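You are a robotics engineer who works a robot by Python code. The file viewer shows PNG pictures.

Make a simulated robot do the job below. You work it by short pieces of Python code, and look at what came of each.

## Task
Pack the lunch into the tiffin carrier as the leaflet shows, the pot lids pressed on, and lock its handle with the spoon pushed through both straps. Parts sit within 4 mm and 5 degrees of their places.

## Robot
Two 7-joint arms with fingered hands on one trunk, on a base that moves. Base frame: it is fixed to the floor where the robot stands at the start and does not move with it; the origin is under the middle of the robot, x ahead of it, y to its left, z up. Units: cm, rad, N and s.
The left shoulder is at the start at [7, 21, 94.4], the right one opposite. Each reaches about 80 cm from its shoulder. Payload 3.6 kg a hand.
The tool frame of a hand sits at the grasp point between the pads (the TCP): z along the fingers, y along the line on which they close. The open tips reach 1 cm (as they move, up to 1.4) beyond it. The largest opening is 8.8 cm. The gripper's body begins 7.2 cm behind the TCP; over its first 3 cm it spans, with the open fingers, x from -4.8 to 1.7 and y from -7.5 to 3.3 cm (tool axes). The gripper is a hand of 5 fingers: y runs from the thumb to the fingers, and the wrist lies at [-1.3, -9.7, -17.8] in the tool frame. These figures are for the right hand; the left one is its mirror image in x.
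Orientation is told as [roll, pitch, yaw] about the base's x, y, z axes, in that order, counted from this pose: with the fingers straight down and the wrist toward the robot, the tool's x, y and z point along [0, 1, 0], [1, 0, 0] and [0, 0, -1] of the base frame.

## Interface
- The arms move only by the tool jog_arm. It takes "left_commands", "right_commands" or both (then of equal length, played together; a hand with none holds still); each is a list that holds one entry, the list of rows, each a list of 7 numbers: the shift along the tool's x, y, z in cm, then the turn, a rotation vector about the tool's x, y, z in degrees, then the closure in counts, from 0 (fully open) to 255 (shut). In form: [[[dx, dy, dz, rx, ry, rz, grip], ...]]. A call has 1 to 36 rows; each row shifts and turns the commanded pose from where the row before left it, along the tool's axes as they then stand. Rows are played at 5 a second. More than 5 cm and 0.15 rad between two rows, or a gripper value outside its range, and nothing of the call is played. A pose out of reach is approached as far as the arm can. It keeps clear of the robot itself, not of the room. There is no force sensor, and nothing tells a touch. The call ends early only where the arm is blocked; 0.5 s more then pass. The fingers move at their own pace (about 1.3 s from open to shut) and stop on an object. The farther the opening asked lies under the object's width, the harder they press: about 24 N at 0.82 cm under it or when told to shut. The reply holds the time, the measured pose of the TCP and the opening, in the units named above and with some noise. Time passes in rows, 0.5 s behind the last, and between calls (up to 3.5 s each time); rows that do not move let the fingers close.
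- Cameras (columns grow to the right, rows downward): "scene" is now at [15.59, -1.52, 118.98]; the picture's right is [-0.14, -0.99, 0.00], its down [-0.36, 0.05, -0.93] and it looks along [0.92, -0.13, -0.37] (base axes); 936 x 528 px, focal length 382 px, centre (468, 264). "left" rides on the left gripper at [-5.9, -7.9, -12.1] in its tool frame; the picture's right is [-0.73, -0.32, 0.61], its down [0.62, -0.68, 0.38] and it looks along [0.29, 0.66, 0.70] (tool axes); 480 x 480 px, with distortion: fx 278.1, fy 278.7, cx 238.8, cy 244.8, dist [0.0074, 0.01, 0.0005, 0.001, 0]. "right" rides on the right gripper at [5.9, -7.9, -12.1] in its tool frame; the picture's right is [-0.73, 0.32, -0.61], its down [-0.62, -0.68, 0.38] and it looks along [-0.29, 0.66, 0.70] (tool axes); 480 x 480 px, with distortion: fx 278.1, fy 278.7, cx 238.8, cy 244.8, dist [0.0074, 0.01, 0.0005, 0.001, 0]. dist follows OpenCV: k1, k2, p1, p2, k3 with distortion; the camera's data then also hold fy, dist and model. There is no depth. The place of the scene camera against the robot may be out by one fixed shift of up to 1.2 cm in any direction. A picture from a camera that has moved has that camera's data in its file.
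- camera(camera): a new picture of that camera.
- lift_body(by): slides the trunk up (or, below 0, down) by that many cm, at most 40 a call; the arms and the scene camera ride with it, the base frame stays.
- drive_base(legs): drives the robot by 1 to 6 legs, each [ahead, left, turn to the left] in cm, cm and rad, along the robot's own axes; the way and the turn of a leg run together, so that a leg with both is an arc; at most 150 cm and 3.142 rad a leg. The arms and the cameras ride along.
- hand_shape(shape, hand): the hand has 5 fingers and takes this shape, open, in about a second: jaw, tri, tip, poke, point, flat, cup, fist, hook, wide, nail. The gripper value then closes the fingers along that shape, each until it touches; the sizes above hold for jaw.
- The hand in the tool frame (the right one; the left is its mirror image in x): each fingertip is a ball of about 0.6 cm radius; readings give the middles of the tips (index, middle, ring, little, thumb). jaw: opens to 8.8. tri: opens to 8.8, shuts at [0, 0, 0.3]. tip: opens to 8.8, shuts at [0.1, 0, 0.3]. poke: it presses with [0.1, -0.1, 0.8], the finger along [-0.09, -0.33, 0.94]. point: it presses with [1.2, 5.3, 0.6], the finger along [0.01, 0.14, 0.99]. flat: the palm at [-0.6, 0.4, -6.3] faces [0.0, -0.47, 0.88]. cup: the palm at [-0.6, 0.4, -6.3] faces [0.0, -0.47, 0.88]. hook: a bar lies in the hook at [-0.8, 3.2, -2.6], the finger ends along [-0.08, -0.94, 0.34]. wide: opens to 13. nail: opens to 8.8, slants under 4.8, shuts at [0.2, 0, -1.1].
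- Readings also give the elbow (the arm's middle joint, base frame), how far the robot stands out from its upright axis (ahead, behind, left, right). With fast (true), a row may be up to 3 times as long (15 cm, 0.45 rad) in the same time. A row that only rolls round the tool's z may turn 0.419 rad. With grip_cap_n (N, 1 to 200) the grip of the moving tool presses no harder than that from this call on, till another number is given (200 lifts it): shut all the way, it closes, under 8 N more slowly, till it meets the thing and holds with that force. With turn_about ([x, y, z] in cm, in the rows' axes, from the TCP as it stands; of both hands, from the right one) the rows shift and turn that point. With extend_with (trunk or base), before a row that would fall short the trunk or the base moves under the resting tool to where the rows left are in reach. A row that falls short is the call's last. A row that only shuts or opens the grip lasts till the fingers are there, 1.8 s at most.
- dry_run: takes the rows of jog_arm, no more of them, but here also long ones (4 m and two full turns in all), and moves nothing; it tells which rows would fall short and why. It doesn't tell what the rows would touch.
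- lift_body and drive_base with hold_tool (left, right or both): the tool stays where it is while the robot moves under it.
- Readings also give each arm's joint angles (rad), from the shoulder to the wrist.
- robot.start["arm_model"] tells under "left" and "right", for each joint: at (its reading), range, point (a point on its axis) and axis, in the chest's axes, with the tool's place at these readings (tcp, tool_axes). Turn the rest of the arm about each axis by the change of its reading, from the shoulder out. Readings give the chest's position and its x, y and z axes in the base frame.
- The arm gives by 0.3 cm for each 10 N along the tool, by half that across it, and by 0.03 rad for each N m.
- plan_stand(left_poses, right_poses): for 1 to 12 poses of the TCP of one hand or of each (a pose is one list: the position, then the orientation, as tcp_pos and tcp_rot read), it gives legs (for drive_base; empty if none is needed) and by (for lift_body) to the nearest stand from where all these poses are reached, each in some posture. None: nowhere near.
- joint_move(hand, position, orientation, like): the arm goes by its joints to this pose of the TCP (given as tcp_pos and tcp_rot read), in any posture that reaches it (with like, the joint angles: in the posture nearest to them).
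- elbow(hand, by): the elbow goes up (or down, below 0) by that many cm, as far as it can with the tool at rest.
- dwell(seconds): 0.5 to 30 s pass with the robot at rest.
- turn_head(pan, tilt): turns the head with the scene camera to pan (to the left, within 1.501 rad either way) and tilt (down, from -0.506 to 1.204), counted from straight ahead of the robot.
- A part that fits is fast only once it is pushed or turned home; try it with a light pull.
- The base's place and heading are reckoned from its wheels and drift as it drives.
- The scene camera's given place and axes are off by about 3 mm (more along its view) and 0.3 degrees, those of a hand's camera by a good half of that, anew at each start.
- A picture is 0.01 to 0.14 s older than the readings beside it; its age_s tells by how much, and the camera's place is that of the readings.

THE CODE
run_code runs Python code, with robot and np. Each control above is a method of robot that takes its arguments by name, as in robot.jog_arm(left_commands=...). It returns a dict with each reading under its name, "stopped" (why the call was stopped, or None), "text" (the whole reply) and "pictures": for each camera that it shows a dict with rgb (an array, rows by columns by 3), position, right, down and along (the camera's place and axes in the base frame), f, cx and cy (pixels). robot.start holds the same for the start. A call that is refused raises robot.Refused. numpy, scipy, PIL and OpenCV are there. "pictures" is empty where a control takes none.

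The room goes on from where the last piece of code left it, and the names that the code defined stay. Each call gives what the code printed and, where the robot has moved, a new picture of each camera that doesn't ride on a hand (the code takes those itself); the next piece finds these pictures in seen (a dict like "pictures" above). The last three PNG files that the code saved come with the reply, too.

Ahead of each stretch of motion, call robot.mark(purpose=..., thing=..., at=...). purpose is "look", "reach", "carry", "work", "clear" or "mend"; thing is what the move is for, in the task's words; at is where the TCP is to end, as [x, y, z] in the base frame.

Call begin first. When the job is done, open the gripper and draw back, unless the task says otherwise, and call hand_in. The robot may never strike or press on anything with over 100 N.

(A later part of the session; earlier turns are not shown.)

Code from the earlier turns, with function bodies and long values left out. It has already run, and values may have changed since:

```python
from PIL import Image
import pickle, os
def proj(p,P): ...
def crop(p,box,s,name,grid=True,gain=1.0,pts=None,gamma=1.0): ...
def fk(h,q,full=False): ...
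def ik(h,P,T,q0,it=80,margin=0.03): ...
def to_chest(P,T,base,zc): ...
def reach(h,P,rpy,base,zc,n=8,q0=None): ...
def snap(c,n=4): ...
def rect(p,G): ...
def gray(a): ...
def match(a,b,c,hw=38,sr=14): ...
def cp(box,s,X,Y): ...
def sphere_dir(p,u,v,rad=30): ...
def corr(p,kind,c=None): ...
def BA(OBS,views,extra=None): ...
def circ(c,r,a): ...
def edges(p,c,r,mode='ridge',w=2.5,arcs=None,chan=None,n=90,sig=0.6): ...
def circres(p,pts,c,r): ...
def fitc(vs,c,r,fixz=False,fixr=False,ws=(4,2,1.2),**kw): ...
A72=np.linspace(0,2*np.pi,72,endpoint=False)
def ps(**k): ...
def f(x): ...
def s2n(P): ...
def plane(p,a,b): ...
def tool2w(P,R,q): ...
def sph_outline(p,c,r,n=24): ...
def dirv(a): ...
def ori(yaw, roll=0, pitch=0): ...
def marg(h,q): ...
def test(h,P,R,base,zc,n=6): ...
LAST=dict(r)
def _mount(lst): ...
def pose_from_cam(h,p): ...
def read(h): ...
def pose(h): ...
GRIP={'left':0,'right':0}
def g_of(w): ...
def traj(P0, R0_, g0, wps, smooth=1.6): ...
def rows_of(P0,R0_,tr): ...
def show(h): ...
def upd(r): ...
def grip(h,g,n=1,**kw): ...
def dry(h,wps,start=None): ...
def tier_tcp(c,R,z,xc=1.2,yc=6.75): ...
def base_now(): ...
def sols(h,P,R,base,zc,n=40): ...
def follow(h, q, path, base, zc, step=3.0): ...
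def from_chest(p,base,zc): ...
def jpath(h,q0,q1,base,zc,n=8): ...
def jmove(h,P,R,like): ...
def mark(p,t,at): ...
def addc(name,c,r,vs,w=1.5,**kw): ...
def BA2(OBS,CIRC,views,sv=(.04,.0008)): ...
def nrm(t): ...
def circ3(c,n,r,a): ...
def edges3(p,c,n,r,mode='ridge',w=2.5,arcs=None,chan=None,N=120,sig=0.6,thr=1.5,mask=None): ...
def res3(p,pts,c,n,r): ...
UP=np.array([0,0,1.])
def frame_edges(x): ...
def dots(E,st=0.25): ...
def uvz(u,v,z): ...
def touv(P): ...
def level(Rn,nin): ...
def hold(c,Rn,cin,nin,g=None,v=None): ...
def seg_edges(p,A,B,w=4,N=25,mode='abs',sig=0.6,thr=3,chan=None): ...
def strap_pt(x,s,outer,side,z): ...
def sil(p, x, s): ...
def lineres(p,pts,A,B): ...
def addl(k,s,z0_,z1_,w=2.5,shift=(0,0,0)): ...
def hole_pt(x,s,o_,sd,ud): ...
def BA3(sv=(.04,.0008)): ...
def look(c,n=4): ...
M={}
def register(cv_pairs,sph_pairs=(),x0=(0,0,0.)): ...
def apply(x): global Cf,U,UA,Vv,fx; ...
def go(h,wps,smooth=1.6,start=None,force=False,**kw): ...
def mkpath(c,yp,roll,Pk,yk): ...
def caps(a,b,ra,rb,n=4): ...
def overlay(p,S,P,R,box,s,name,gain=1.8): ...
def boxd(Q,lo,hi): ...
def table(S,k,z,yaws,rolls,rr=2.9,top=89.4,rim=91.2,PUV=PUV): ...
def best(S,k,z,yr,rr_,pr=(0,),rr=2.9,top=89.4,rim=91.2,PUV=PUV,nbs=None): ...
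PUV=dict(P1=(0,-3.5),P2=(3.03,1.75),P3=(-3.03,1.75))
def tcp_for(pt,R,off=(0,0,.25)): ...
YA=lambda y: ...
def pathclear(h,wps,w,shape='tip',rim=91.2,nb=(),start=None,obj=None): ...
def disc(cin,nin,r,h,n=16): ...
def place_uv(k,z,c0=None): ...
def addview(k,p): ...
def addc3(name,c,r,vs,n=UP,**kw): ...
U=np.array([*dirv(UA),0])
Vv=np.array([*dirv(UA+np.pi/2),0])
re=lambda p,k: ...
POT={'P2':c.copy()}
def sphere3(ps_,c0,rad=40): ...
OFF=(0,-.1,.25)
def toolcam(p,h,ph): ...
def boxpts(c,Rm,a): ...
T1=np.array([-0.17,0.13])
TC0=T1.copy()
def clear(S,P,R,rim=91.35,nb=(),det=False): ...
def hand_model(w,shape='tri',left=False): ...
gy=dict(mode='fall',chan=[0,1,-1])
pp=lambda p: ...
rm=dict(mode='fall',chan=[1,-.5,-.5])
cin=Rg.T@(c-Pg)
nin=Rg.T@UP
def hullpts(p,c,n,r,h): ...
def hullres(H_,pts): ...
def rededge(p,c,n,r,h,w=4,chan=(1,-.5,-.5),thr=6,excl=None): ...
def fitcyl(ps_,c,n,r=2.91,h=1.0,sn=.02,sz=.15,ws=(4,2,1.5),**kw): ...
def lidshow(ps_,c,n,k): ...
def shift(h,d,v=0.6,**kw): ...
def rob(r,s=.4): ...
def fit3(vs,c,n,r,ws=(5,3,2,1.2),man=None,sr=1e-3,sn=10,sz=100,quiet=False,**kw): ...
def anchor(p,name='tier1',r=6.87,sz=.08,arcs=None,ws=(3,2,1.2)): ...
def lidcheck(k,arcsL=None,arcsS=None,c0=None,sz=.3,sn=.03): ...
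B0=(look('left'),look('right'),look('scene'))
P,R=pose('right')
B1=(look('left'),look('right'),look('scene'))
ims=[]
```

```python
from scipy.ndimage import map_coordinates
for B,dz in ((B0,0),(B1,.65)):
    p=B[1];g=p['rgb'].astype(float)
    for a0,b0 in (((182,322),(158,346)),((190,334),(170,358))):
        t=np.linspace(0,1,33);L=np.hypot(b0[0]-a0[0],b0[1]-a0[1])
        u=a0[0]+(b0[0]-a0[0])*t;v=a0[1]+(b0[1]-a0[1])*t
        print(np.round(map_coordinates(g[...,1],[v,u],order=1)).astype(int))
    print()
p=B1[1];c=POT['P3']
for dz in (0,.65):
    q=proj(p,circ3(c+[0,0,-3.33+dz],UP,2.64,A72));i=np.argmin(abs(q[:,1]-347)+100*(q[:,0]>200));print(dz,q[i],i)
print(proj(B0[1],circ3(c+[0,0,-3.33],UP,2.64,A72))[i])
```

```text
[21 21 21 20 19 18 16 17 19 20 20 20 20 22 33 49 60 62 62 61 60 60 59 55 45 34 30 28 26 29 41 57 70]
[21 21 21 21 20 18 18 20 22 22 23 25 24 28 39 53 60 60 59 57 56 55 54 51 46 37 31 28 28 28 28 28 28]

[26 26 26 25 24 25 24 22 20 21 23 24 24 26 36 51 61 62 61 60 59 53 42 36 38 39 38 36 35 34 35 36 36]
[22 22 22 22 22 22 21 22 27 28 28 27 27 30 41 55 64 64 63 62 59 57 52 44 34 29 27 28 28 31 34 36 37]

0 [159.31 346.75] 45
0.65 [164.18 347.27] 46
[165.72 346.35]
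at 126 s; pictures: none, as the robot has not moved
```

```python
print(LAST['right_fingertips'],LAST['right_joint angles'],base_now(),TC0,T1,cin,nin)
S=np.vstack([hand_model(5.2,'tip')])
# placing on P1 with neighbours: lid on P3 (r2.91, top 89.91), pot P2
for y in (0,4,8,12):
  for ro in (4,8,12):
    for pi in (0,4):
        R=ori(YA(y),ro,pi);Pn=tcp_for(POT['P1']+[0,0,-.3],R,OFF)
        nb=[(*touv(POT['P3'])[:2],2.91,89.91),(*touv(POT['P2'])[:2],2.64,89.8)]
        d=clear(hand_model(6.3,'tip'),Pn,R,91.34,nb,True);print(y,ro,pi,{k:v[0] for k,v in d.items()})
```

```text
[[-0.04, 2.88, 0.31], [-0.69, -0.17, -4.99], [-2.2, -0.24, -5.51], [-3.07, -0.48, -5.89], [-0.21, -3.36, 0.31]] [1.316, 0.881, -1.995, 1.934, 1.309, -0.391, 0.166] ((np.float64(51.37), np.float64(2.38), 0.268), np.float64(129.02)) [-0.17  0.13] [-0.17  0.13] [ 0.13 -0.16  0.06] [ 0.24 -0.   -0.97]
0 4 0 {'wall': 0.48, 'near': -0.76, 'far': 2.99, 'nb0': 1.66, 'nb1': 1.94}
0 4 4 {'wall': 0.41, 'near': -0.34, 'far': 3.19, 'nb0': 1.64, 'nb1': 2.0}
0 8 0 {'wall': 0.39, 'near': -0.23, 'far': 3.11, 'nb0': 1.67, 'nb1': 1.98}
0 8 4 {'wall': 0.33, 'near': 0.18, 'far': 3.31, 'nb0': 1.63, 'nb1': 2.02}
0 12 0 {'wall': 0.31, 'near': -0.21, 'far': 3.23, 'nb0': 1.67, 'nb1': 1.98}
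0 12 4 {'wall': 0.21, 'near': 0.7, 'far': 3.42, 'nb0': 1.62, 'nb1': 2.04}
4 4 0 {'wall': 0.29, 'near': -0.57, 'far': 2.88, 'nb0': 1.91, 'nb1': 1.66}
4 4 4 {'wall': 0.22, 'near': 0.21, 'far': 3.09, 'nb0': 1.89, 'nb1': 1.73}
4 8 0 {'wall': 0.21, 'near': 0.01, 'far': 2.97, 'nb0': 1.92, 'nb1': 1.71}
4 8 4 {'wall': 0.16, 'near': 0.62, 'far': 3.19, 'nb0': 1.88, 'nb1': 1.75}
4 12 0 {'wall': 0.13, 'near': -0.01, 'far': 3.07, 'nb0': 1.92, 'nb1': 1.72}
4 12 4 {'wall': 0.05, 'near': 0.91, 'far': 3.28, 'nb0': 1.87, 'nb1': 1.77}
8 4 0 {'wall': 0.12, 'near': -0.07, 'far': 2.81, 'nb0': 2.16, 'nb1': 1.39}
8 4 4 {'wall': 0.04, 'near': 0.61, 'far': 3.03, 'nb0': 2.14, 'nb1': 1.47}
8 8 0 {'wall': 0.04, 'near': 0.29, 'far': 2.87, 'nb0': 2.17, 'nb1': 1.44}
8 8 4 {'wall': -0.02, 'near': 1.14, 'far': 3.1, 'nb0': 2.13, 'nb1': 1.49}
8 12 0 {'wall': -0.04, 'near': 0.2, 'far': 2.95, 'nb0': 2.18, 'nb1': 1.45}
8 12 4 {'wall': -0.09, 'near': 1.11, 'far': 3.17, 'nb0': 2.12, 'nb1': 1.5}
12 4 0 {'wall': -0.05, 'near': 0.48, 'far': 2.79, 'nb0': 2.41, 'nb1': 1.12}
12 4 4 {'wall': -0.13, 'near': 1.06, 'far': 3.01, 'nb0': 2.39, 'nb1': 1.2}
12 8 0 {'wall': -0.13, 'near': 0.48, 'far': 2.82, 'nb0': 2.42, 'nb1': 1.16}
12 8 4 {'wall': -0.19, 'near': 1.39, 'far': 3.04, 'nb0': 2.38, 'nb1': 1.22}
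12 12 0 {'wall': -0.2, 'near': 0.56, 'far': 2.86, 'nb0': 2.42, 'nb1': 1.18}
12 12 4 {'wall': -0.25, 'near': 1.41, 'far': 3.09, 'nb0': 2.37, 'nb1': 1.24}
at 126 s; pictures: none, as the robot has not moved
```

```python
nb=[(*touv(POT['P3'])[:2],2.91,89.91),(*touv(POT['P2'])[:2],2.64,89.8)]
S=hand_model(5.9,'tip');out=[]
for y in range(-40,41,4):
  for ro in range(-24,41,4):
    for pi in (0,1.5):
        R=ori(YA(y),ro,pi);Pn=tcp_for(POT['P1']+[0,0,-.3],R,OFF)
        d=clear(S,Pn,R,91.34,nb,True);sc=min(d['wall'][0]+.4,d['near'][0],d['far'][0],d['nb0'][0],d['nb1'][0]);out.append((sc,y,ro,pi,{k:v[0] for k,v in d.items()}))
out.sort(key=lambda x:-x[0])
for o in out[:14]:print(o)
print(np.round(S[-30:],1))
```

```text
(0.54, 8, 8, 1.5, {'wall': 0.14, 'near': 0.64, 'far': 3.06, 'nb0': 2.12, 'nb1': 1.47})
(0.48, 12, 4, 0, {'wall': 0.08, 'near': 0.48, 'far': 2.9, 'nb0': 2.36, 'nb1': 1.13})
(0.47000000000000003, 8, 12, 1.5, {'wall': 0.07, 'near': 0.55, 'far': 3.13, 'nb0': 2.12, 'nb1': 1.47})
(0.45, 12, 4, 1.5, {'wall': 0.05, 'near': 0.66, 'far': 2.98, 'nb0': 2.35, 'nb1': 1.16})
(0.44, 0, 20, 1.5, {'wall': 0.04, 'near': 0.47, 'far': 3.62, 'nb0': 1.64, 'nb1': 1.99})
(0.42, 4, 16, 1.5, {'wall': 0.14, 'near': 0.42, 'far': 3.36, 'nb0': 1.88, 'nb1': 1.73})
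(0.41000000000000003, 4, 20, 1.5, {'wall': 0.01, 'near': 0.94, 'far': 3.48, 'nb0': 1.88, 'nb1': 1.74})
(0.41000000000000003, 8, 16, 0, {'wall': 0.01, 'near': 0.57, 'far': 3.13, 'nb0': 2.14, 'nb1': 1.45})
(0.41000000000000003, 12, 8, 0, {'wall': 0.01, 'near': 0.48, 'far': 2.92, 'nb0': 2.37, 'nb1': 1.18})
(0.39, 4, 20, 0, {'wall': -0.01, 'near': 0.75, 'far': 3.4, 'nb0': 1.91, 'nb1': 1.7})
(0.39, 8, 16, 1.5, {'wall': -0.01, 'near': 0.83, 'far': 3.22, 'nb0': 2.12, 'nb1': 1.48})
(0.38, 12, 8, 1.5, {'wall': -0.02, 'near': 0.83, 'far': 3.01, 'nb0': 2.35, 'nb1': 1.21})
(0.36000000000000004, 16, 0, 1.5, {'wall': -0.04, 'near': 0.64, 'far': 3.01, 'nb0': 2.58, 'nb1': 0.86})
(0.35, 16, 0, 0, {'wall': -0.0, 'near': 0.35, 'far': 2.92, 'nb0': 2.58, 'nb1': 0.84})
[[  0.   -8.6 -12.4   0.9]
 [  0.8  -8.1 -12.8   0.9]
 [  1.3  -7.3 -13.3   0.9]
 [  1.9  -7.6 -15.    0.9]
 [  1.7  -6.6 -15.7   0.9]
 [  1.   -5.8 -16.4   0.9]
 [ -0.1  -5.2 -16.8   0.9]
 [ -1.4  -5.  -16.9   0.9]
 [ -2.6  -5.3 -16.7   0.9]
 [ -3.6  -5.9 -16.3   0.9]
 [ -4.3  -6.7 -15.6   0.9]
 [ -4.5  -7.7 -14.9   0.9]
 [ -4.1  -8.7 -14.2   0.9]
 [ -3.4  -9.5 -13.5   0.9]
 [ -2.2 -10.  -13.2   0.9]
 [ -1.  -10.2 -13.1   0.9]
 [  0.2  -9.9 -13.3   0.9]
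 [  1.2  -9.2 -13.8   0.9]
 [  1.8  -8.3 -14.5   0.9]
 [ -1.3  -9.7 -17.8   5.8]
 [  6.2  -8.9 -13.1   1.5]
 [  5.5  -8.6 -13.    0.6]
 [  4.7  -8.  -12.8   0.6]
 [  3.8  -7.4 -12.6   0.6]
 [  3.   -6.9 -12.5   0.6]
 [  2.2  -6.3 -12.3   0.6]
 [  6.  -10.  -14.7   0.4]
 [  5.1  -9.7 -14.9   0.4]
 [  4.2  -9.3 -15.1   0.4]
 [  3.3  -9.  -15.3   0.4]]
at 126 s; pictures: none, as the robot has not moved
```

```python
P,R=pose('right');Pdn=np.array([92.34,3.77,89.62])
Rg=ori(YA(8)+4,8,1.5)
pin2=np.array([*M['l2'][:2],86.42])
H2=tcp_for(pin2+[0,0,4.5],Rg,OFF)
g0=GRIP['right'];GRIP['right']=g_of(6.3)
out3=[(Pdn+[0,0,4],R,None,2),(uvz(-1.8,-2,95.5),R,None,3),(uvz(-1.8,-12,96.5),ori(YA(52),12,0),None,4),(H2+[0,6,3],Rg,g_of(7.0),4),(H2,Rg,None,3)]
nb=[(*touv(POT['P1'])[:2],2.64,89.8),(*touv(POT['P2'])[:2],2.64,89.8)]
pathclear('right',out3,6.3,'tip',91.34,nb,start=(Pdn,R))
GRIP['right']=g0
print(dry('right',[(Pdn,R)]+out3+[(tcp_for(pin2,Rg,OFF),Rg)]))
```

```text
clear [ 0.7  0.9  1.9  2.8  3.5  4.5  4.3  6.2  9.1 12.6 16.4 20.2 24.1 27.6 30.1 32.2 33.1] {'wall': (0.71, [0.4, 4.0, -1.0]), 'near': (1.61, [0.0, -3.8, 0.2]), 'far': (3.63, [-3.4, 1.8, -6.8]), 'nb0': (1.94, [0.0, -3.9, -0.7]), 'nb1': (2.2, [0.1, 3.8, 0.3])}
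every row is in reach
right fingertips at the last pose, as now bent (base frame): [[96.8, -38.6, 86.5], [94.5, -41.2, 91.5], [95.0, -42.6, 91.8], [95.3, -43.6, 92.1], [91.2, -41.4, 86.3]]
at 126 s; pictures: scene
```

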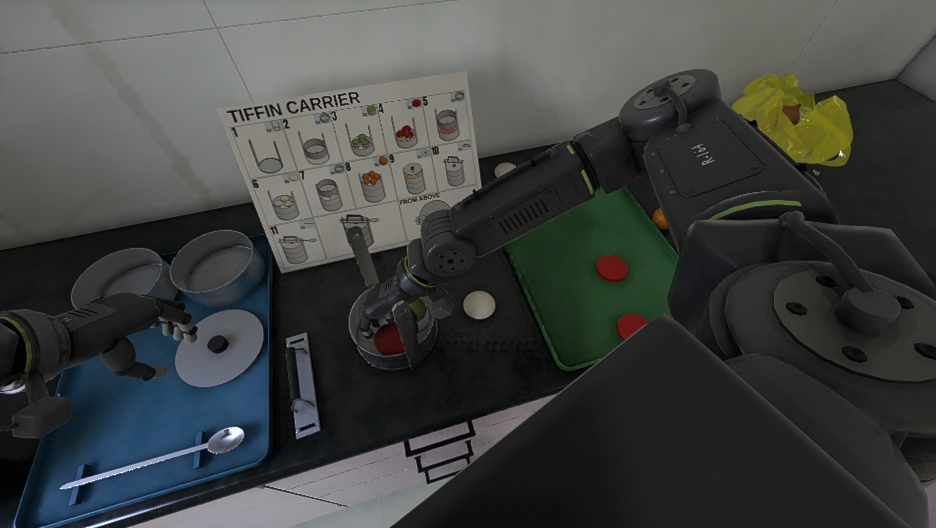

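```python
mark('work','red lid on the first pot',Pdn)
go('right',[(Pdn,R,None,.6)])
mark('clear','red lid on the first pot',Pdn+[0,0,4])
grip('right',g_of(6.3))
mark('reach','second red lid',H2)
go('right',out3)
R_=look('right');S_=look('scene');L_=look('left')
c2,n2=fitcyl([R_,S_],M['l2'],UP,sn=.005)
lidshow((S_,R_),c2,n2,None)
aL=anchor(L_);aS=anchor(S_)
cc,nn,_=fit3([aL,aS],POT['P3']+[0,0,.11],UP,2.9,sn=.03,sz=.3,ws=(4,3,2,1.2),thr=3,**rm);print(touv(cc)-[*T1,0],PUV['P3'])
crop(L_,(330,40,480,210),5,'b.png',gain=1.5,pts=proj(aL,circ3(cc,nn,2.91,A72[::2])))
```

```text
rows 3 err [-0.16  0.04  0.1 ] [-0.01 -0.01  0.03]
right t 126.8 P [92.18  3.81 89.72] rpy [13.71 -0.06 72.11] w 5.12 q [1.302, 0.869, -1.995, 1.916, 1.304, -0.382, 0.164] stop None
w 6.49 [[-0.04, 3.77, 0.34], [-0.74, -0.27, -3.99], [-2.07, -0.56, -4.72], [-3.16, -0.69, -5.29], [-0.02, -3.88, 0.3]] None
rows 16 err [ 0.22  0.02 -0.05] [0.51 0.28 0.08]
right t 132.0 P [ 94.37 -39.92  91.12] rpy [ 8.59 -1.45 25.01] w 7.02 q [1.667, 1.925, -2.295, 1.689, 2.246, -0.464, -0.942] stop None
cyl [ 94.08 -40.12  86.55] [-0.13  0.  ] med 0.27 [72, 90]
anchor [-0.    0.03  0.01] anchor [0.04 0.03 0.01] c [92.07  3.59 90.  ] tilt [ 1.   -0.08] r 2.900 med 0.10 [99, 66]
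[-3.07  1.72 90.  ] (-3.03, 1.75)
at 132 s; pictures: scene, a.png, b.png
```

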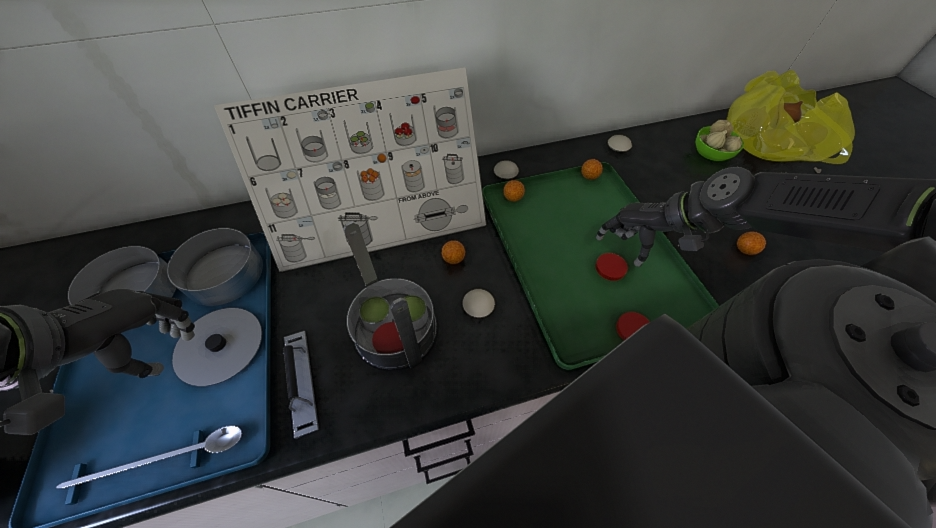

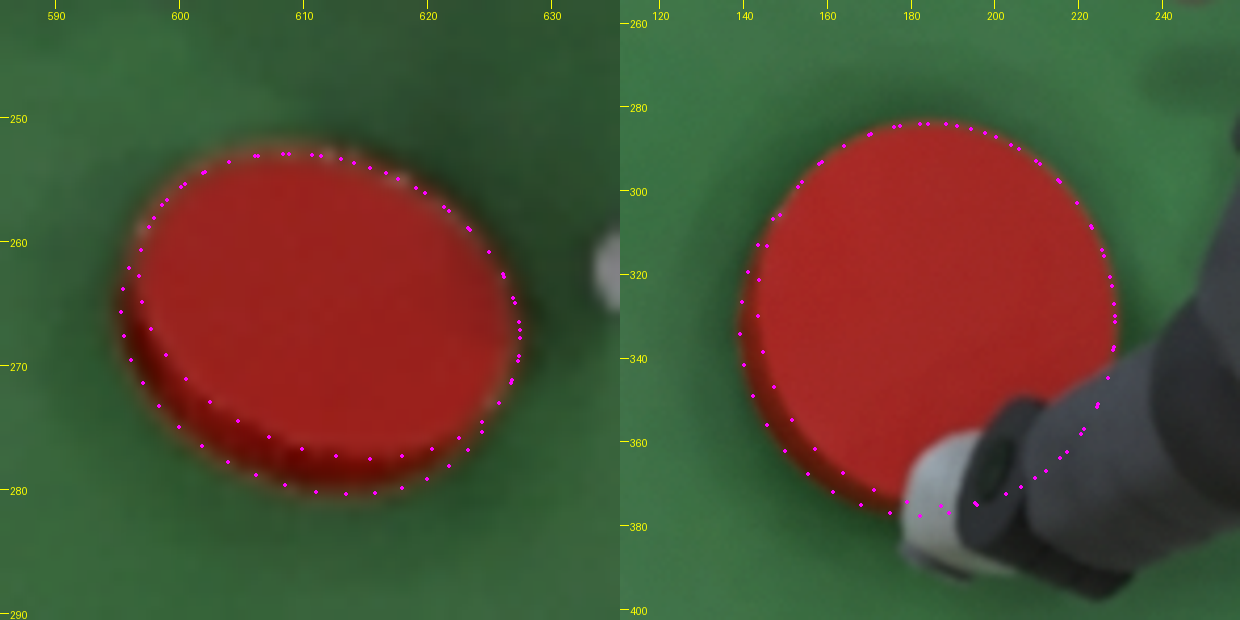

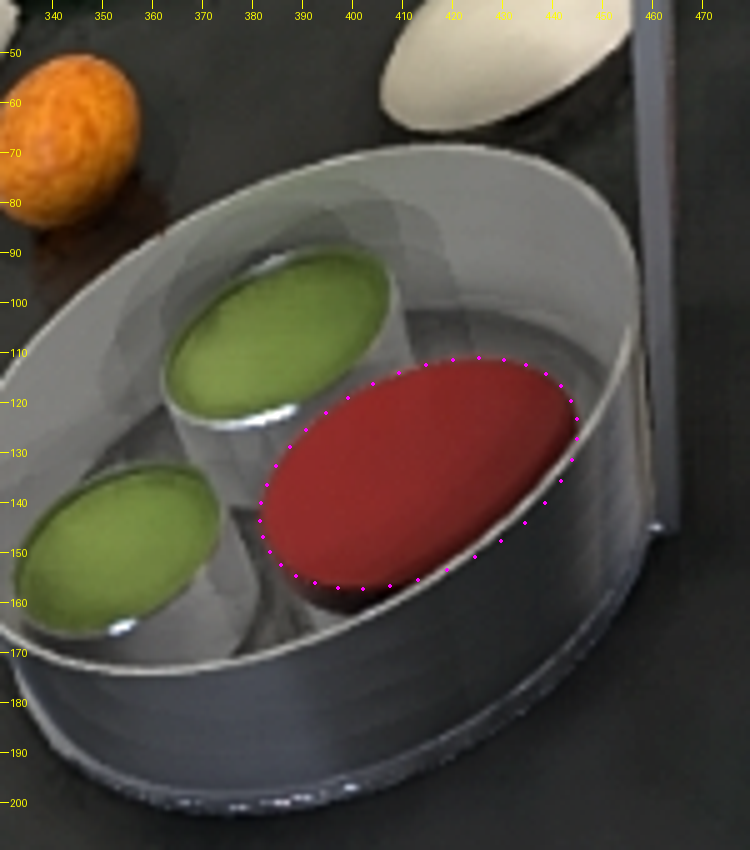

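```python
POT['P3']=np.array([*cc[:2],89.8])
c2,n2=fitcyl([R_],np.array([*c2[:2],86.7]),UP,sn=.002,sz=.01)
pin2=np.array([*c2[:2],86.36]);Pg=tcp_for(pin2,Rg,OFF)
mark('reach','second red lid',Pg)
go('right',[(Pg+[0,0,1.5],Rg,None,2),(Pg,Rg,None,1)])
grip('right',255,grip_cap_n=12)
P,R=pose('right');print(P-Pg)
R_=look('right');S_=look('scene')
c3,n3=fitcyl([R_],c2,UP,sn=.02,sz=.05)
lidshow((S_,R_),c3,n3,None)
print(R.T@(c3-P),R.T@n3)
```

```text
cyl [ 94.04 -40.13  86.62] [-0. -0.] med 0.11 [71]
rows 5 err [ 0.03 -0.15 -0.07] [-0.35  0.05  0.12]
right t 133.7 P [ 94.16 -40.27  86.54] rpy [ 7.71 -1.29 25.07] w 7.02 q [1.778, 1.824, -2.571, 1.58, 2.604, -0.356, -1.295] stop None
w 5.14 [[0.03, 3.13, 0.23], [-0.61, -0.2, -4.91], [-2.09, -0.49, -5.5], [-3.11, -0.32, -5.91], [-0.07, -3.25, 0.39]] None
[0.04 0.08 0.03]
cyl [ 94.03 -39.94  87.08] [-0.34 -0.09] med 0.11 [56]
[ 0.21 -0.09 -0.41] [ 0.14  0.02 -0.99]
at 136 s; pictures: scene, a.png
```

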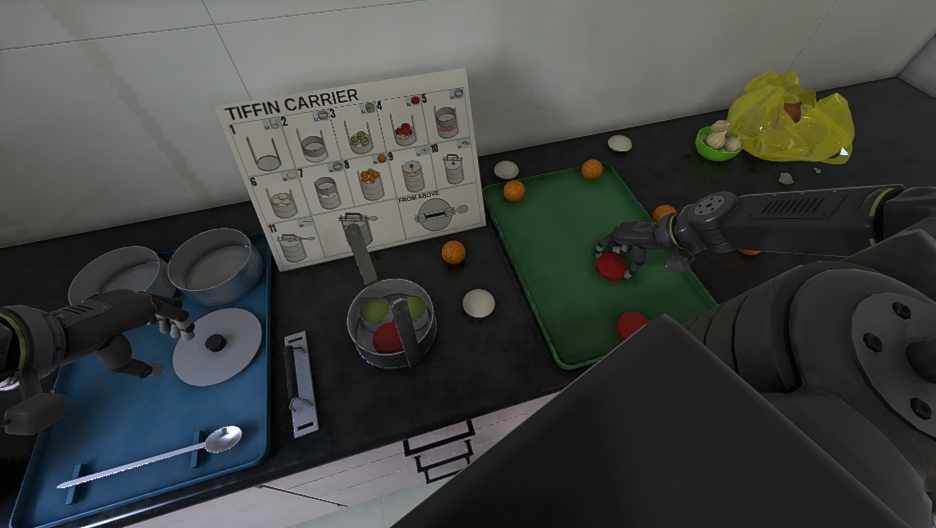

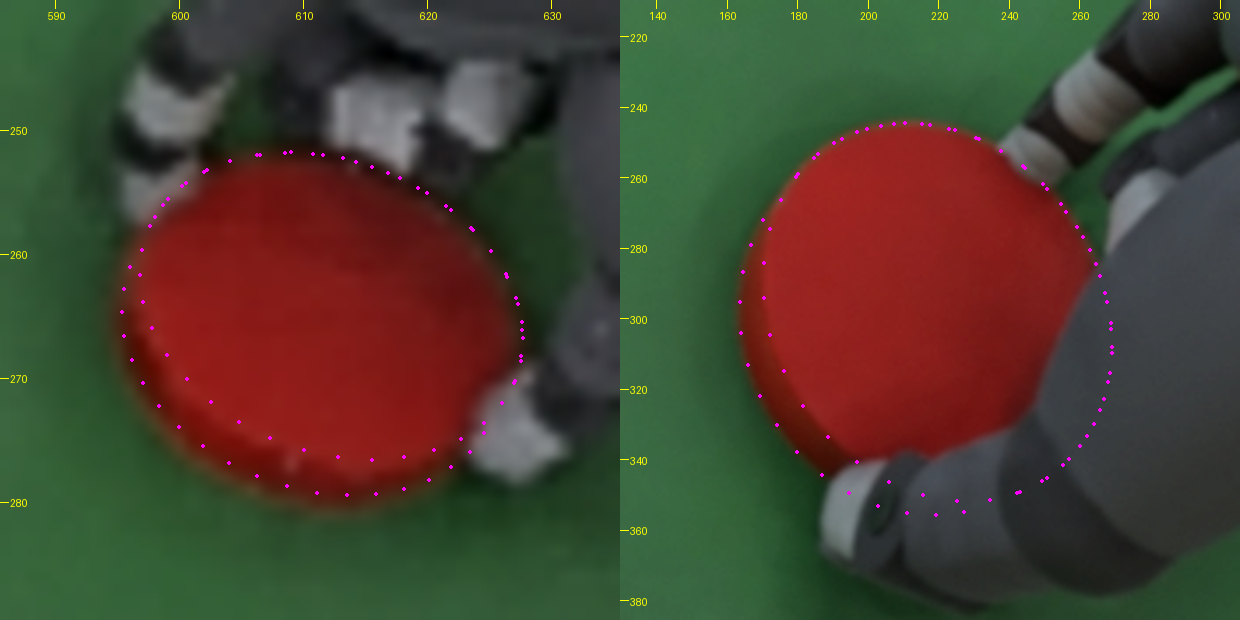

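```python
cin=R.T@(np.array([94.04,-40.03,86.8])-P);nin=R.T@UP;print(cin,nin)
Rp=ori(YA(8),8,1.5)
nb=[(*touv(POT['P3'])[:2],2.91,90.0),(*touv(POT['P2'])[:2],2.64,89.8)]
T=POT['P1']+[0,0,.11]
w=[(P+[0,0,4],R,None,2.5),hold(T-0.9*U-14*Vv+[0,0,4.5],Rp,cin,nin,None,4.5),hold(T-0.9*U-3*Vv+[0,0,4.2],Rp,cin,nin,None,3),hold(T-.2*U+[0,0,3.2],Rp,cin,nin,None,1.5)]
pathclear('right',w,5.15,'tip',91.34,nb,obj=disc(cin,nin,2.91,1))
print(dry('right',w+[hold(T-[0,0,.6],Rp,cin,nin)]))
for dz in (3,2,1.25,0,-.5):
    Pn,Rn,_,_=hold(T+[0,0,dz],Rp,cin,nin);print(dz,clear(hand_model(5.15,'tip'),Pn,Rn,91.34,nb,True))
```

```text
[ 0.08 -0.12 -0.15] [ 0.14  0.02 -0.99]
clear [32.8 32.5 30.1 25.9 21.6 17.3 13.2  9.3  6.   3.3  1.9  1.7  1.2  0.9  0.8] {'wall': (0.81, [-2.9, -0.1, 0.4]), 'near': (0.81, [4.7, -8.0, -12.8]), 'far': (3.41, [0.6, 3.7, -2.8]), 'nb0': (2.13, [2.6, -1.3, 1.2]), 'nb1': (2.43, [2.0, 1.9, 1.2])}
every row is in reach
right fingertips at the last pose, as now bent (base frame): [[99.4, 0.2, 88.8], [96.7, -2.4, 93.7], [96.9, -3.8, 94.1], [97.4, -4.8, 94.4], [93.4, -2.2, 88.6]]
3 {'wall': (1.39, [0.0, -3.2, 0.2]), 'near': (0.59, [6.2, -8.9, -13.1]), 'far': (3.23, [0.6, 3.7, -2.8]), 'nb0': (3.14, [0.0, -3.2, 0.2]), 'nb1': (2.87, [0.1, 3.2, 0.3])}
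2 {'wall': (1.01, [0.0, -3.4, -0.7]), 'near': (0.58, [6.2, -8.9, -13.1]), 'far': (3.23, [0.6, 3.7, -2.8]), 'nb0': (2.57, [0.0, -3.2, 0.2]), 'nb1': (2.15, [0.1, 3.2, 0.3])}
1.25 {'wall': (0.72, [0.0, -3.4, -0.7]), 'near': (0.58, [6.2, -8.9, -13.1]), 'far': (3.23, [0.6, 3.7, -2.8]), 'nb0': (2.3, [0.0, -3.2, 0.2]), 'nb1': (1.74, [0.1, 3.2, 0.3])}
0 {'wall': (0.38, [0.0, -3.6, -1.5]), 'near': (0.58, [6.2, -8.9, -13.1]), 'far': (3.23, [0.6, 3.7, -2.8]), 'nb0': (2.19, [0.0, -3.2, 0.2]), 'nb1': (1.51, [0.2, 3.3, -0.4])}
-0.5 {'wall': (0.14, [-2.5, 1.9, -3.2]), 'near': (0.58, [6.2, -8.9, -13.1]), 'far': (3.23, [0.6, 3.7, -2.8]), 'nb0': (2.19, [0.0, -3.2, 0.2]), 'nb1': (1.44, [0.4, 3.4, -1.0])}
at 136 s; pictures: scene
```

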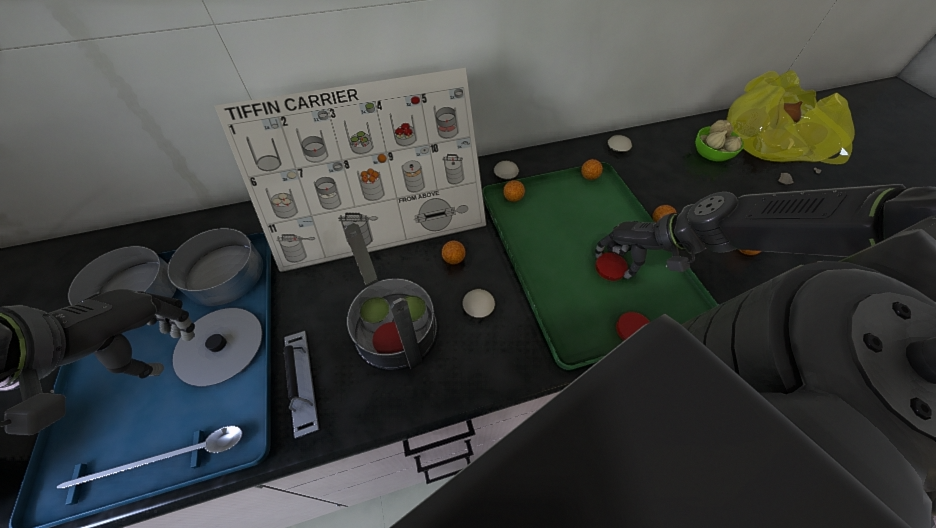

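```python
aL=anchor(look('left'));aS=anchor(look('scene'));print()
for k in ('P1','P2'):
    a,_,_=fit3([aL,aS],POT[k],UP,2.44,sn=1e-4,sz=.02,ws=(2,1.2),**gy);print(k,a-POT[k])
mark('carry','second red lid',w[-1][0])
go('right',w)
c2,n2,V=lidcheck('P1')
```

```text
anchor [-0.01  0.05  0.01] anchor [0.04 0.04 0.01] 
c [96.35 -0.92 89.81] tilt [ 0. -0.] r 2.440 med 0.19 [96, 73]
P1 [ 0.02 -0.01  0.01]
c [98.17  4.99 89.79] tilt [ 0. -0.] r 2.440 med 0.19 [97, 120]
P2 [ 0.01 -0.   -0.01]
rows 15 err [ 0.14 -0.23 -0.15] [-0.04 -0.21 -0.05]
right t 140.8 P [96.41 -1.2  92.81] rpy [ 7.71 -1.54 20.91] w 5.07 q [1.108, 1.026, -1.752, 2.222, 0.312, -1.011, 1.552] stop None
anchor [0.22 0.01 0.04] anchor [0.03 0.02 0.02] 
kinematic [-0.12 -0.26  3.16] [-0.21  0.04]
c [96.22 -0.92 93.2 ] tilt [-1.6   1.46] r 2.900 med 0.17 [68, 37]
seen [-0.11  0.01  3.4 ]
at 141 s; pictures: scene, a.png
```

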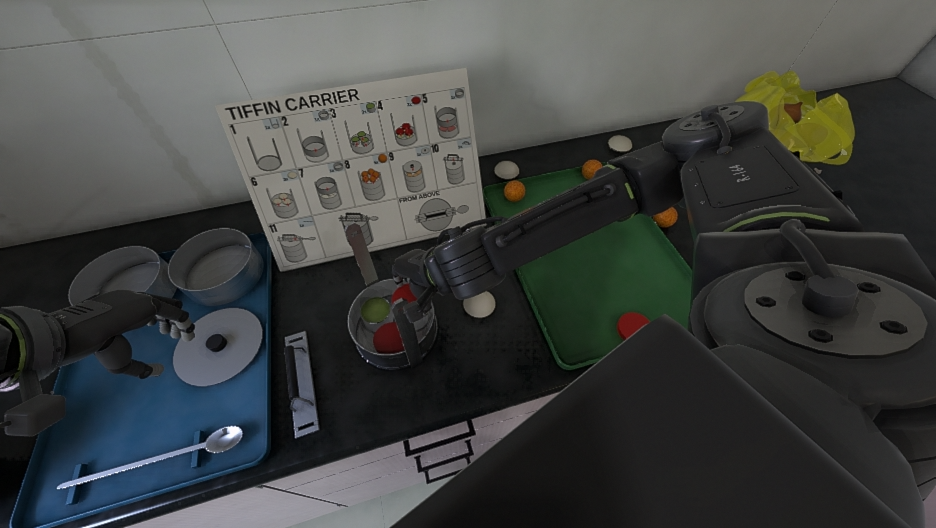

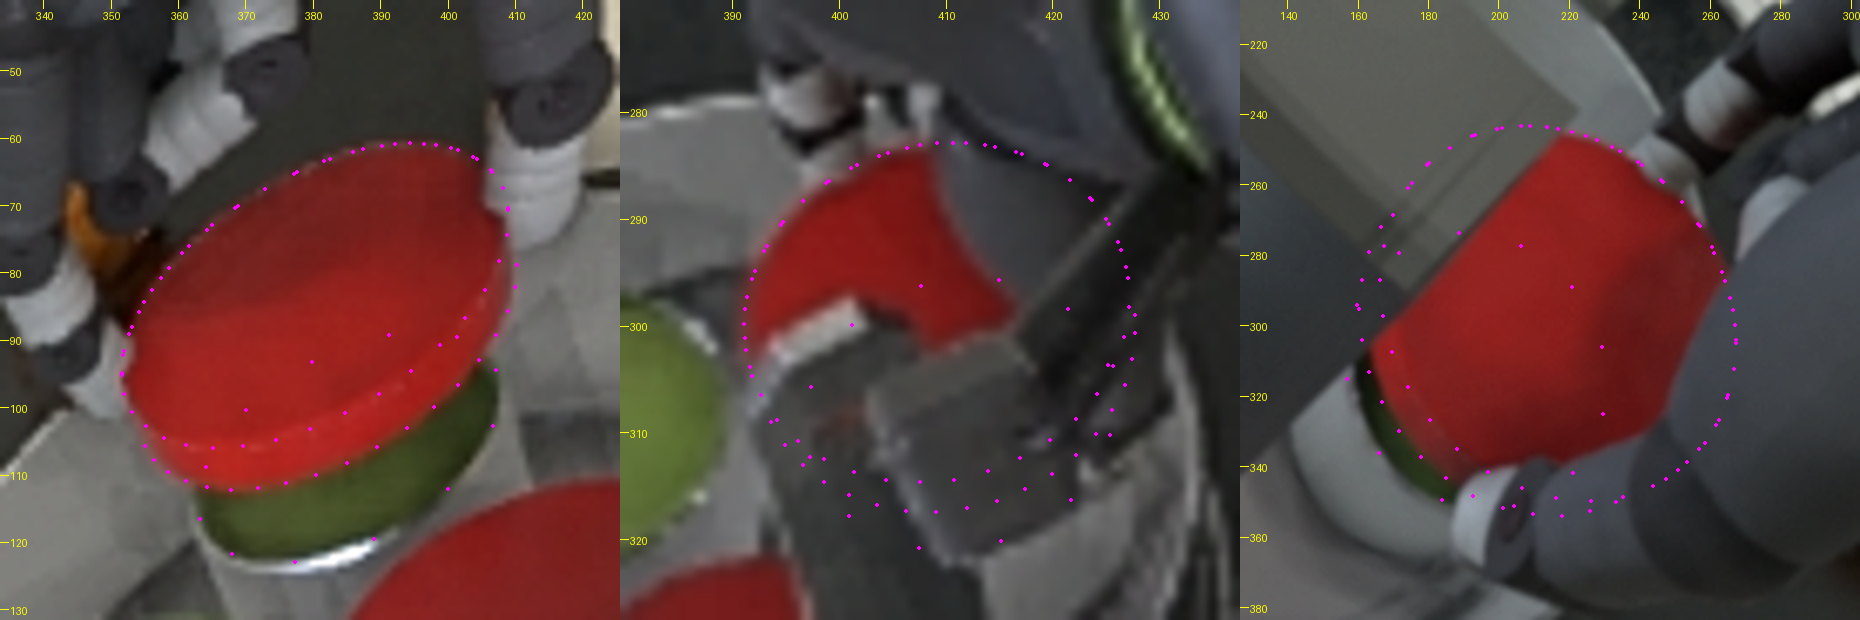

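```python
P,R=pose('right')
d=POT['P1']+[0,0,1.3]-c2;d[:2]+=0.03*Vv[:2]
mark('carry','second red lid',P+d)
go('right',[(P+d,R,None,1.0)])
c2,n2,V=lidcheck('P1',c0=POT['P1']+[0,0,1.3],sn=.02)
```

```text
rows 4 err [-0.02  0.13  0.05] [-0.03 -0.03  0.03]
right t 142.0 P [96.5  -1.02 90.76] rpy [ 7.67 -1.56 20.94] w 5.07 q [1.059, 1.0, -1.756, 2.171, 0.257, -0.984, 1.573] stop None
anchor [ 0.22 -0.    0.02] anchor [0.03 0.03 0.02] 
kinematic [ 0.01 -0.1   1.12] [-0.24  0.07]
c [96.16 -0.77 91.28] tilt [-1.44  0.94] r 2.900 med 0.27 [78, 26]
seen [-0.13  0.17  1.48]
at 142 s; pictures: scene, a.png
```

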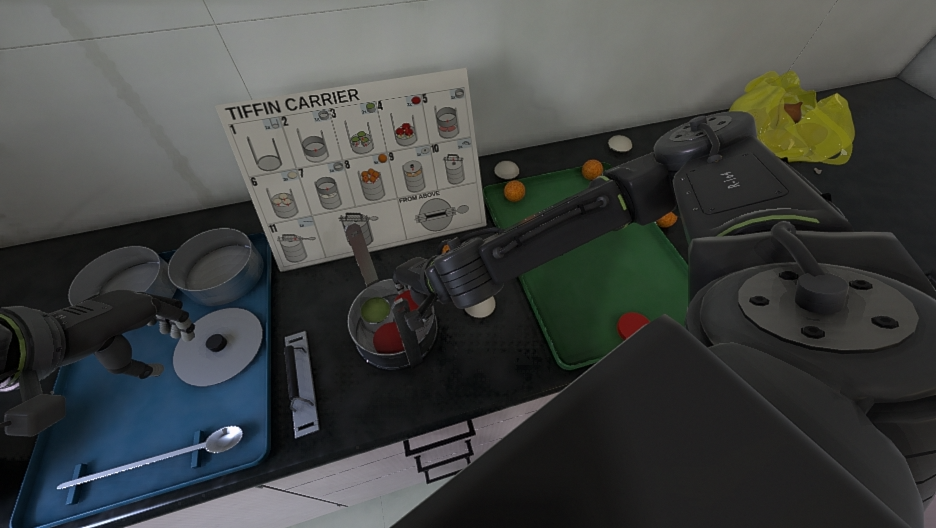

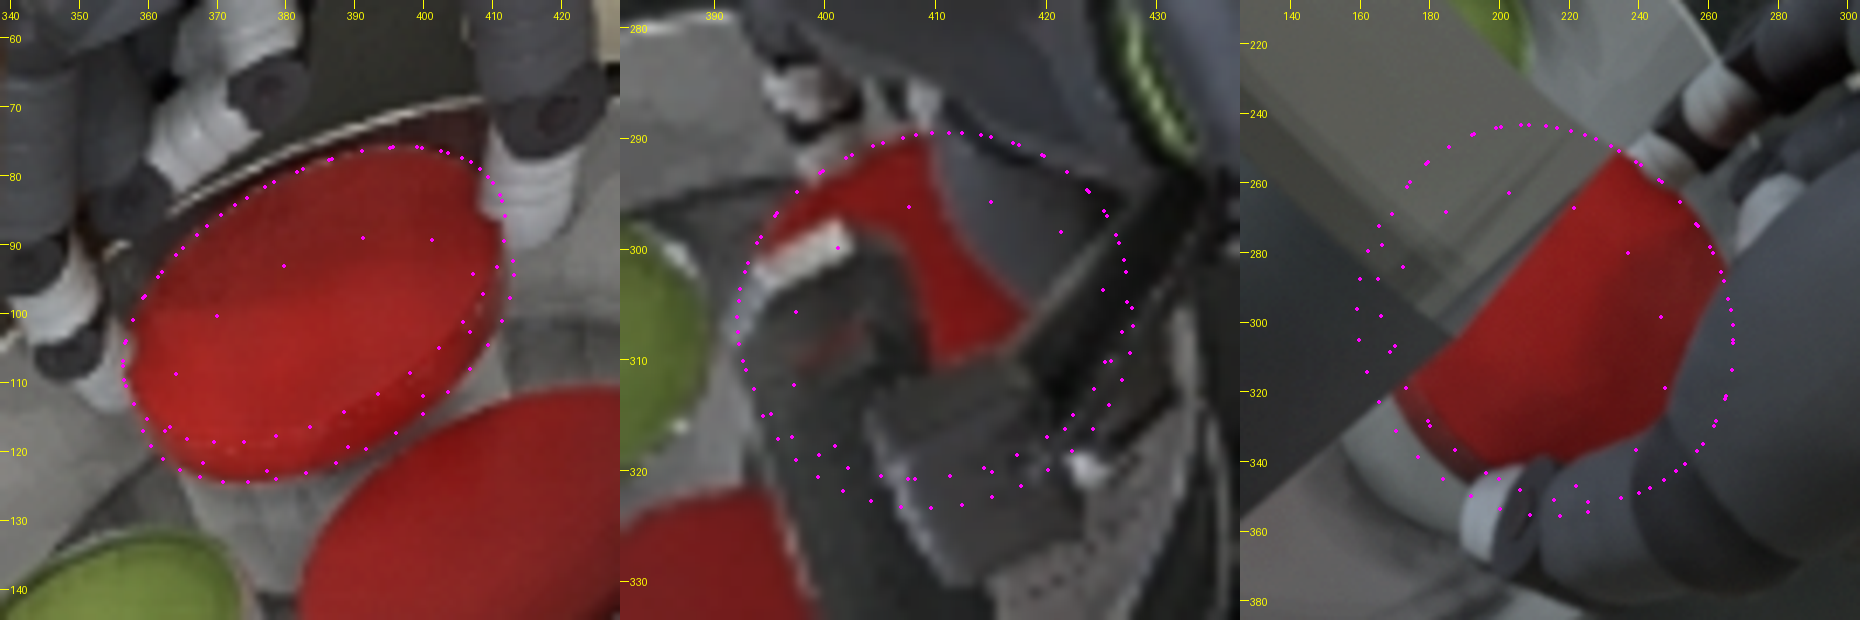

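```python
P,R=pose('right');Pa=P.copy()
d=0.03*U-0.08*Vv+[0,0,-1.75]
mark('work','second red lid',P+d)
go('right',[(P+d*[1,1,.2],R,None,.6),(P+d,R,None,.45)])
c2,n2,V=lidcheck('P1',c0=POT['P1']+[0,0,.15],sn=.02)
```

```text
rows 6 err [-0.12  0.02  0.31] [ 0.07 -0.01  0.02]
right t 143.5 P [96.43 -1.07 89.32] rpy [ 7.74 -1.59 20.95] w 4.98 q [1.025, 0.986, -1.756, 2.129, 0.222, -0.956, 1.583] stop None
anchor [ 0.01 -0.1   0.07] anchor [0.04 0.01 0.03] 
kinematic [-0.07 -0.14 -0.32] [-0.25 -0.01]
c [96.42 -1.05 89.84] tilt [-0.09 -0.08] r 2.900 med 0.11 [114, 14]
seen [ 0.05 -0.16  0.04]
at 144 s; pictures: scene, a.png
```

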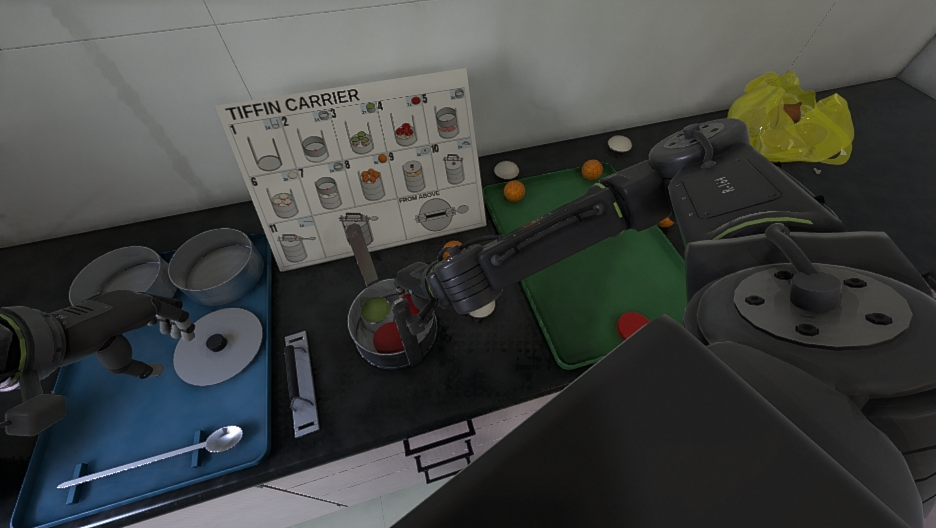

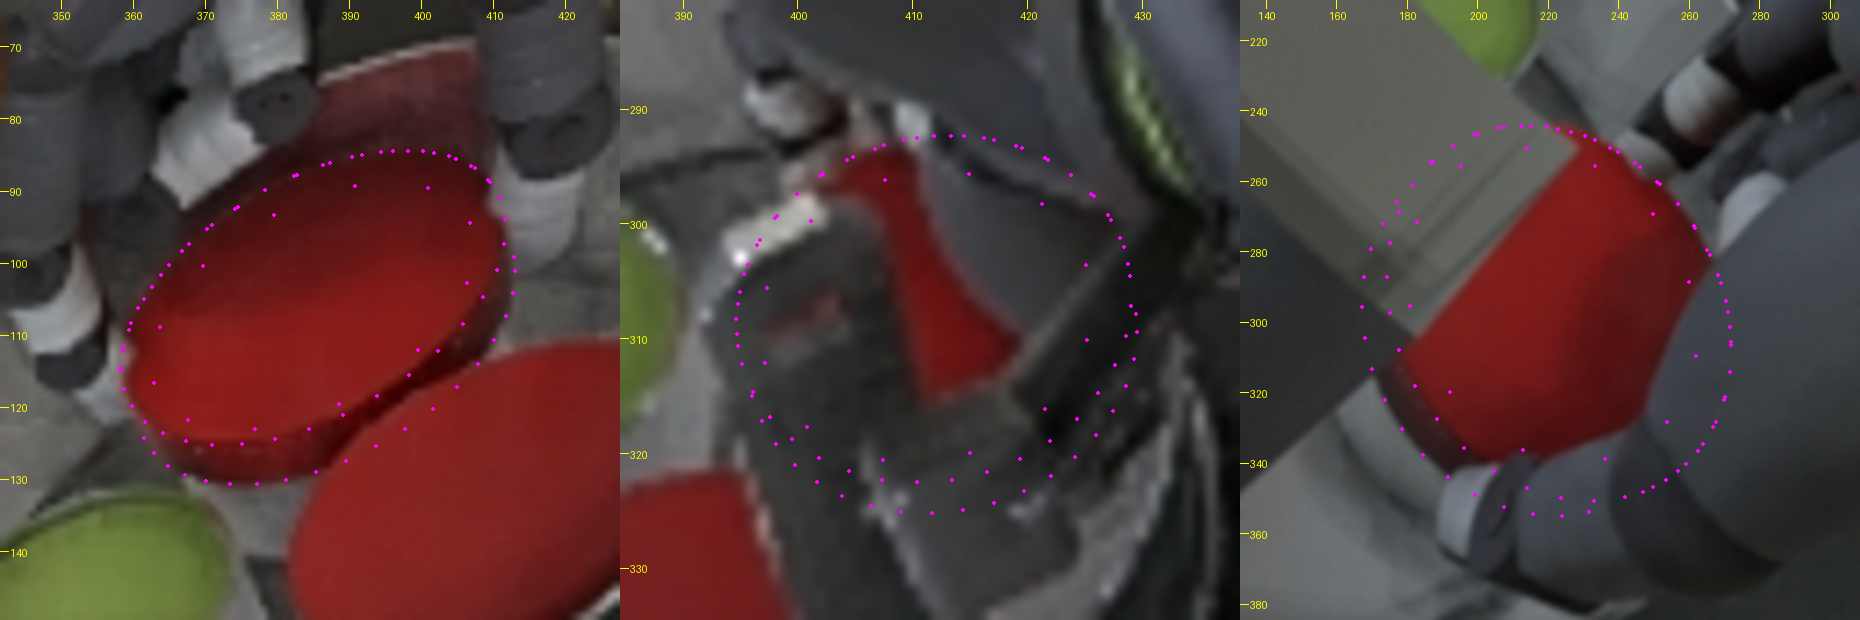

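```python
P,R=pose('right');Pb=P.copy();B0=(V[0],V[2],V[1])
mark('work','second red lid',P+[0,0,.6])
go('right',[(P+[0,0,-.2],R,None,.3)],smooth=1.0)
B0=look('right')
go('right',[(P+[0,0,1.05],R,None,.5)],start=(P+[0,0,-.2],R))
B1=look('right');P2_,R2_=pose('right');print(P2_-Pb)
ims=[]
for p,dz in ((B0,0),(B1,P2_[2]-Pb[2])):
    c=np.array([*c2[:2],89.8])
    pts=proj(p,circ3(c+[0,0,-3.33],UP,2.64,A72[::1]))
    crop(p,(140,270,260,400),6,'t.png',gain=2.2,gamma=.8,pts=pts);ims.append(np.array(Image.open('t.png')))
    g=p['rgb'].astype(float)
    for a0,b0 in (((186,318),(160,340)),((194,330),(172,354))):
        t=np.linspace(0,1,33);u=a0[0]+(b0[0]-a0[0])*t;v=a0[1]+(b0[1]-a0[1])*t
        print(np.round(map_coordinates(g[...,1],[v,u],order=1)).astype(int))
Image.fromarray(np.hstack(ims)).save('a.png');os.remove('t.png')
```

```text
rows 2 err [0.08 0.11 0.08] [ 0.09 -0.14  0.09]
right t 144.2 P [96.51 -0.96 89.21] rpy [ 7.77 -1.76 21.05] w 4.98 q [1.023, 0.984, -1.754, 2.128, 0.216, -0.956, 1.585] stop None
rows 5 err [-0.03 -0.15 -0.47] [-0.01  0.01 -0.01]
right t 145.8 P [96.4  -1.22 89.9 ] rpy [ 7.73 -1.58 20.94] w 4.98 q [1.031, 0.997, -1.747, 2.154, 0.237, -0.972, 1.574] stop None
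[-0.03 -0.15  0.58]
[18 16 18 21 20 20 19 20 19 18 21 32 50 61 65 65 66 65 65 65 62 60 58 54 50 43 35 35 38 42 47 50 51]
[14 15 18 20 18 16 16 17 16 18 27 43 58 62 62 61 60 58 56 54 52 50 47 44 40 33 32 34 38 44 47 48 49]
[20 20 19 19 18 20 22 22 22 22 22 22 24 36 53 65 67 68 67 67 66 66 66 65 63 58 49 39 37 38 38 40 42]
[18 19 18 17 19 21 20 18 18 19 20 22 30 47 60 65 66 65 64 64 64 62 60 58 55 49 39 32 31 35 38 40 43]
at 146 s; pictures: scene, a.png
```

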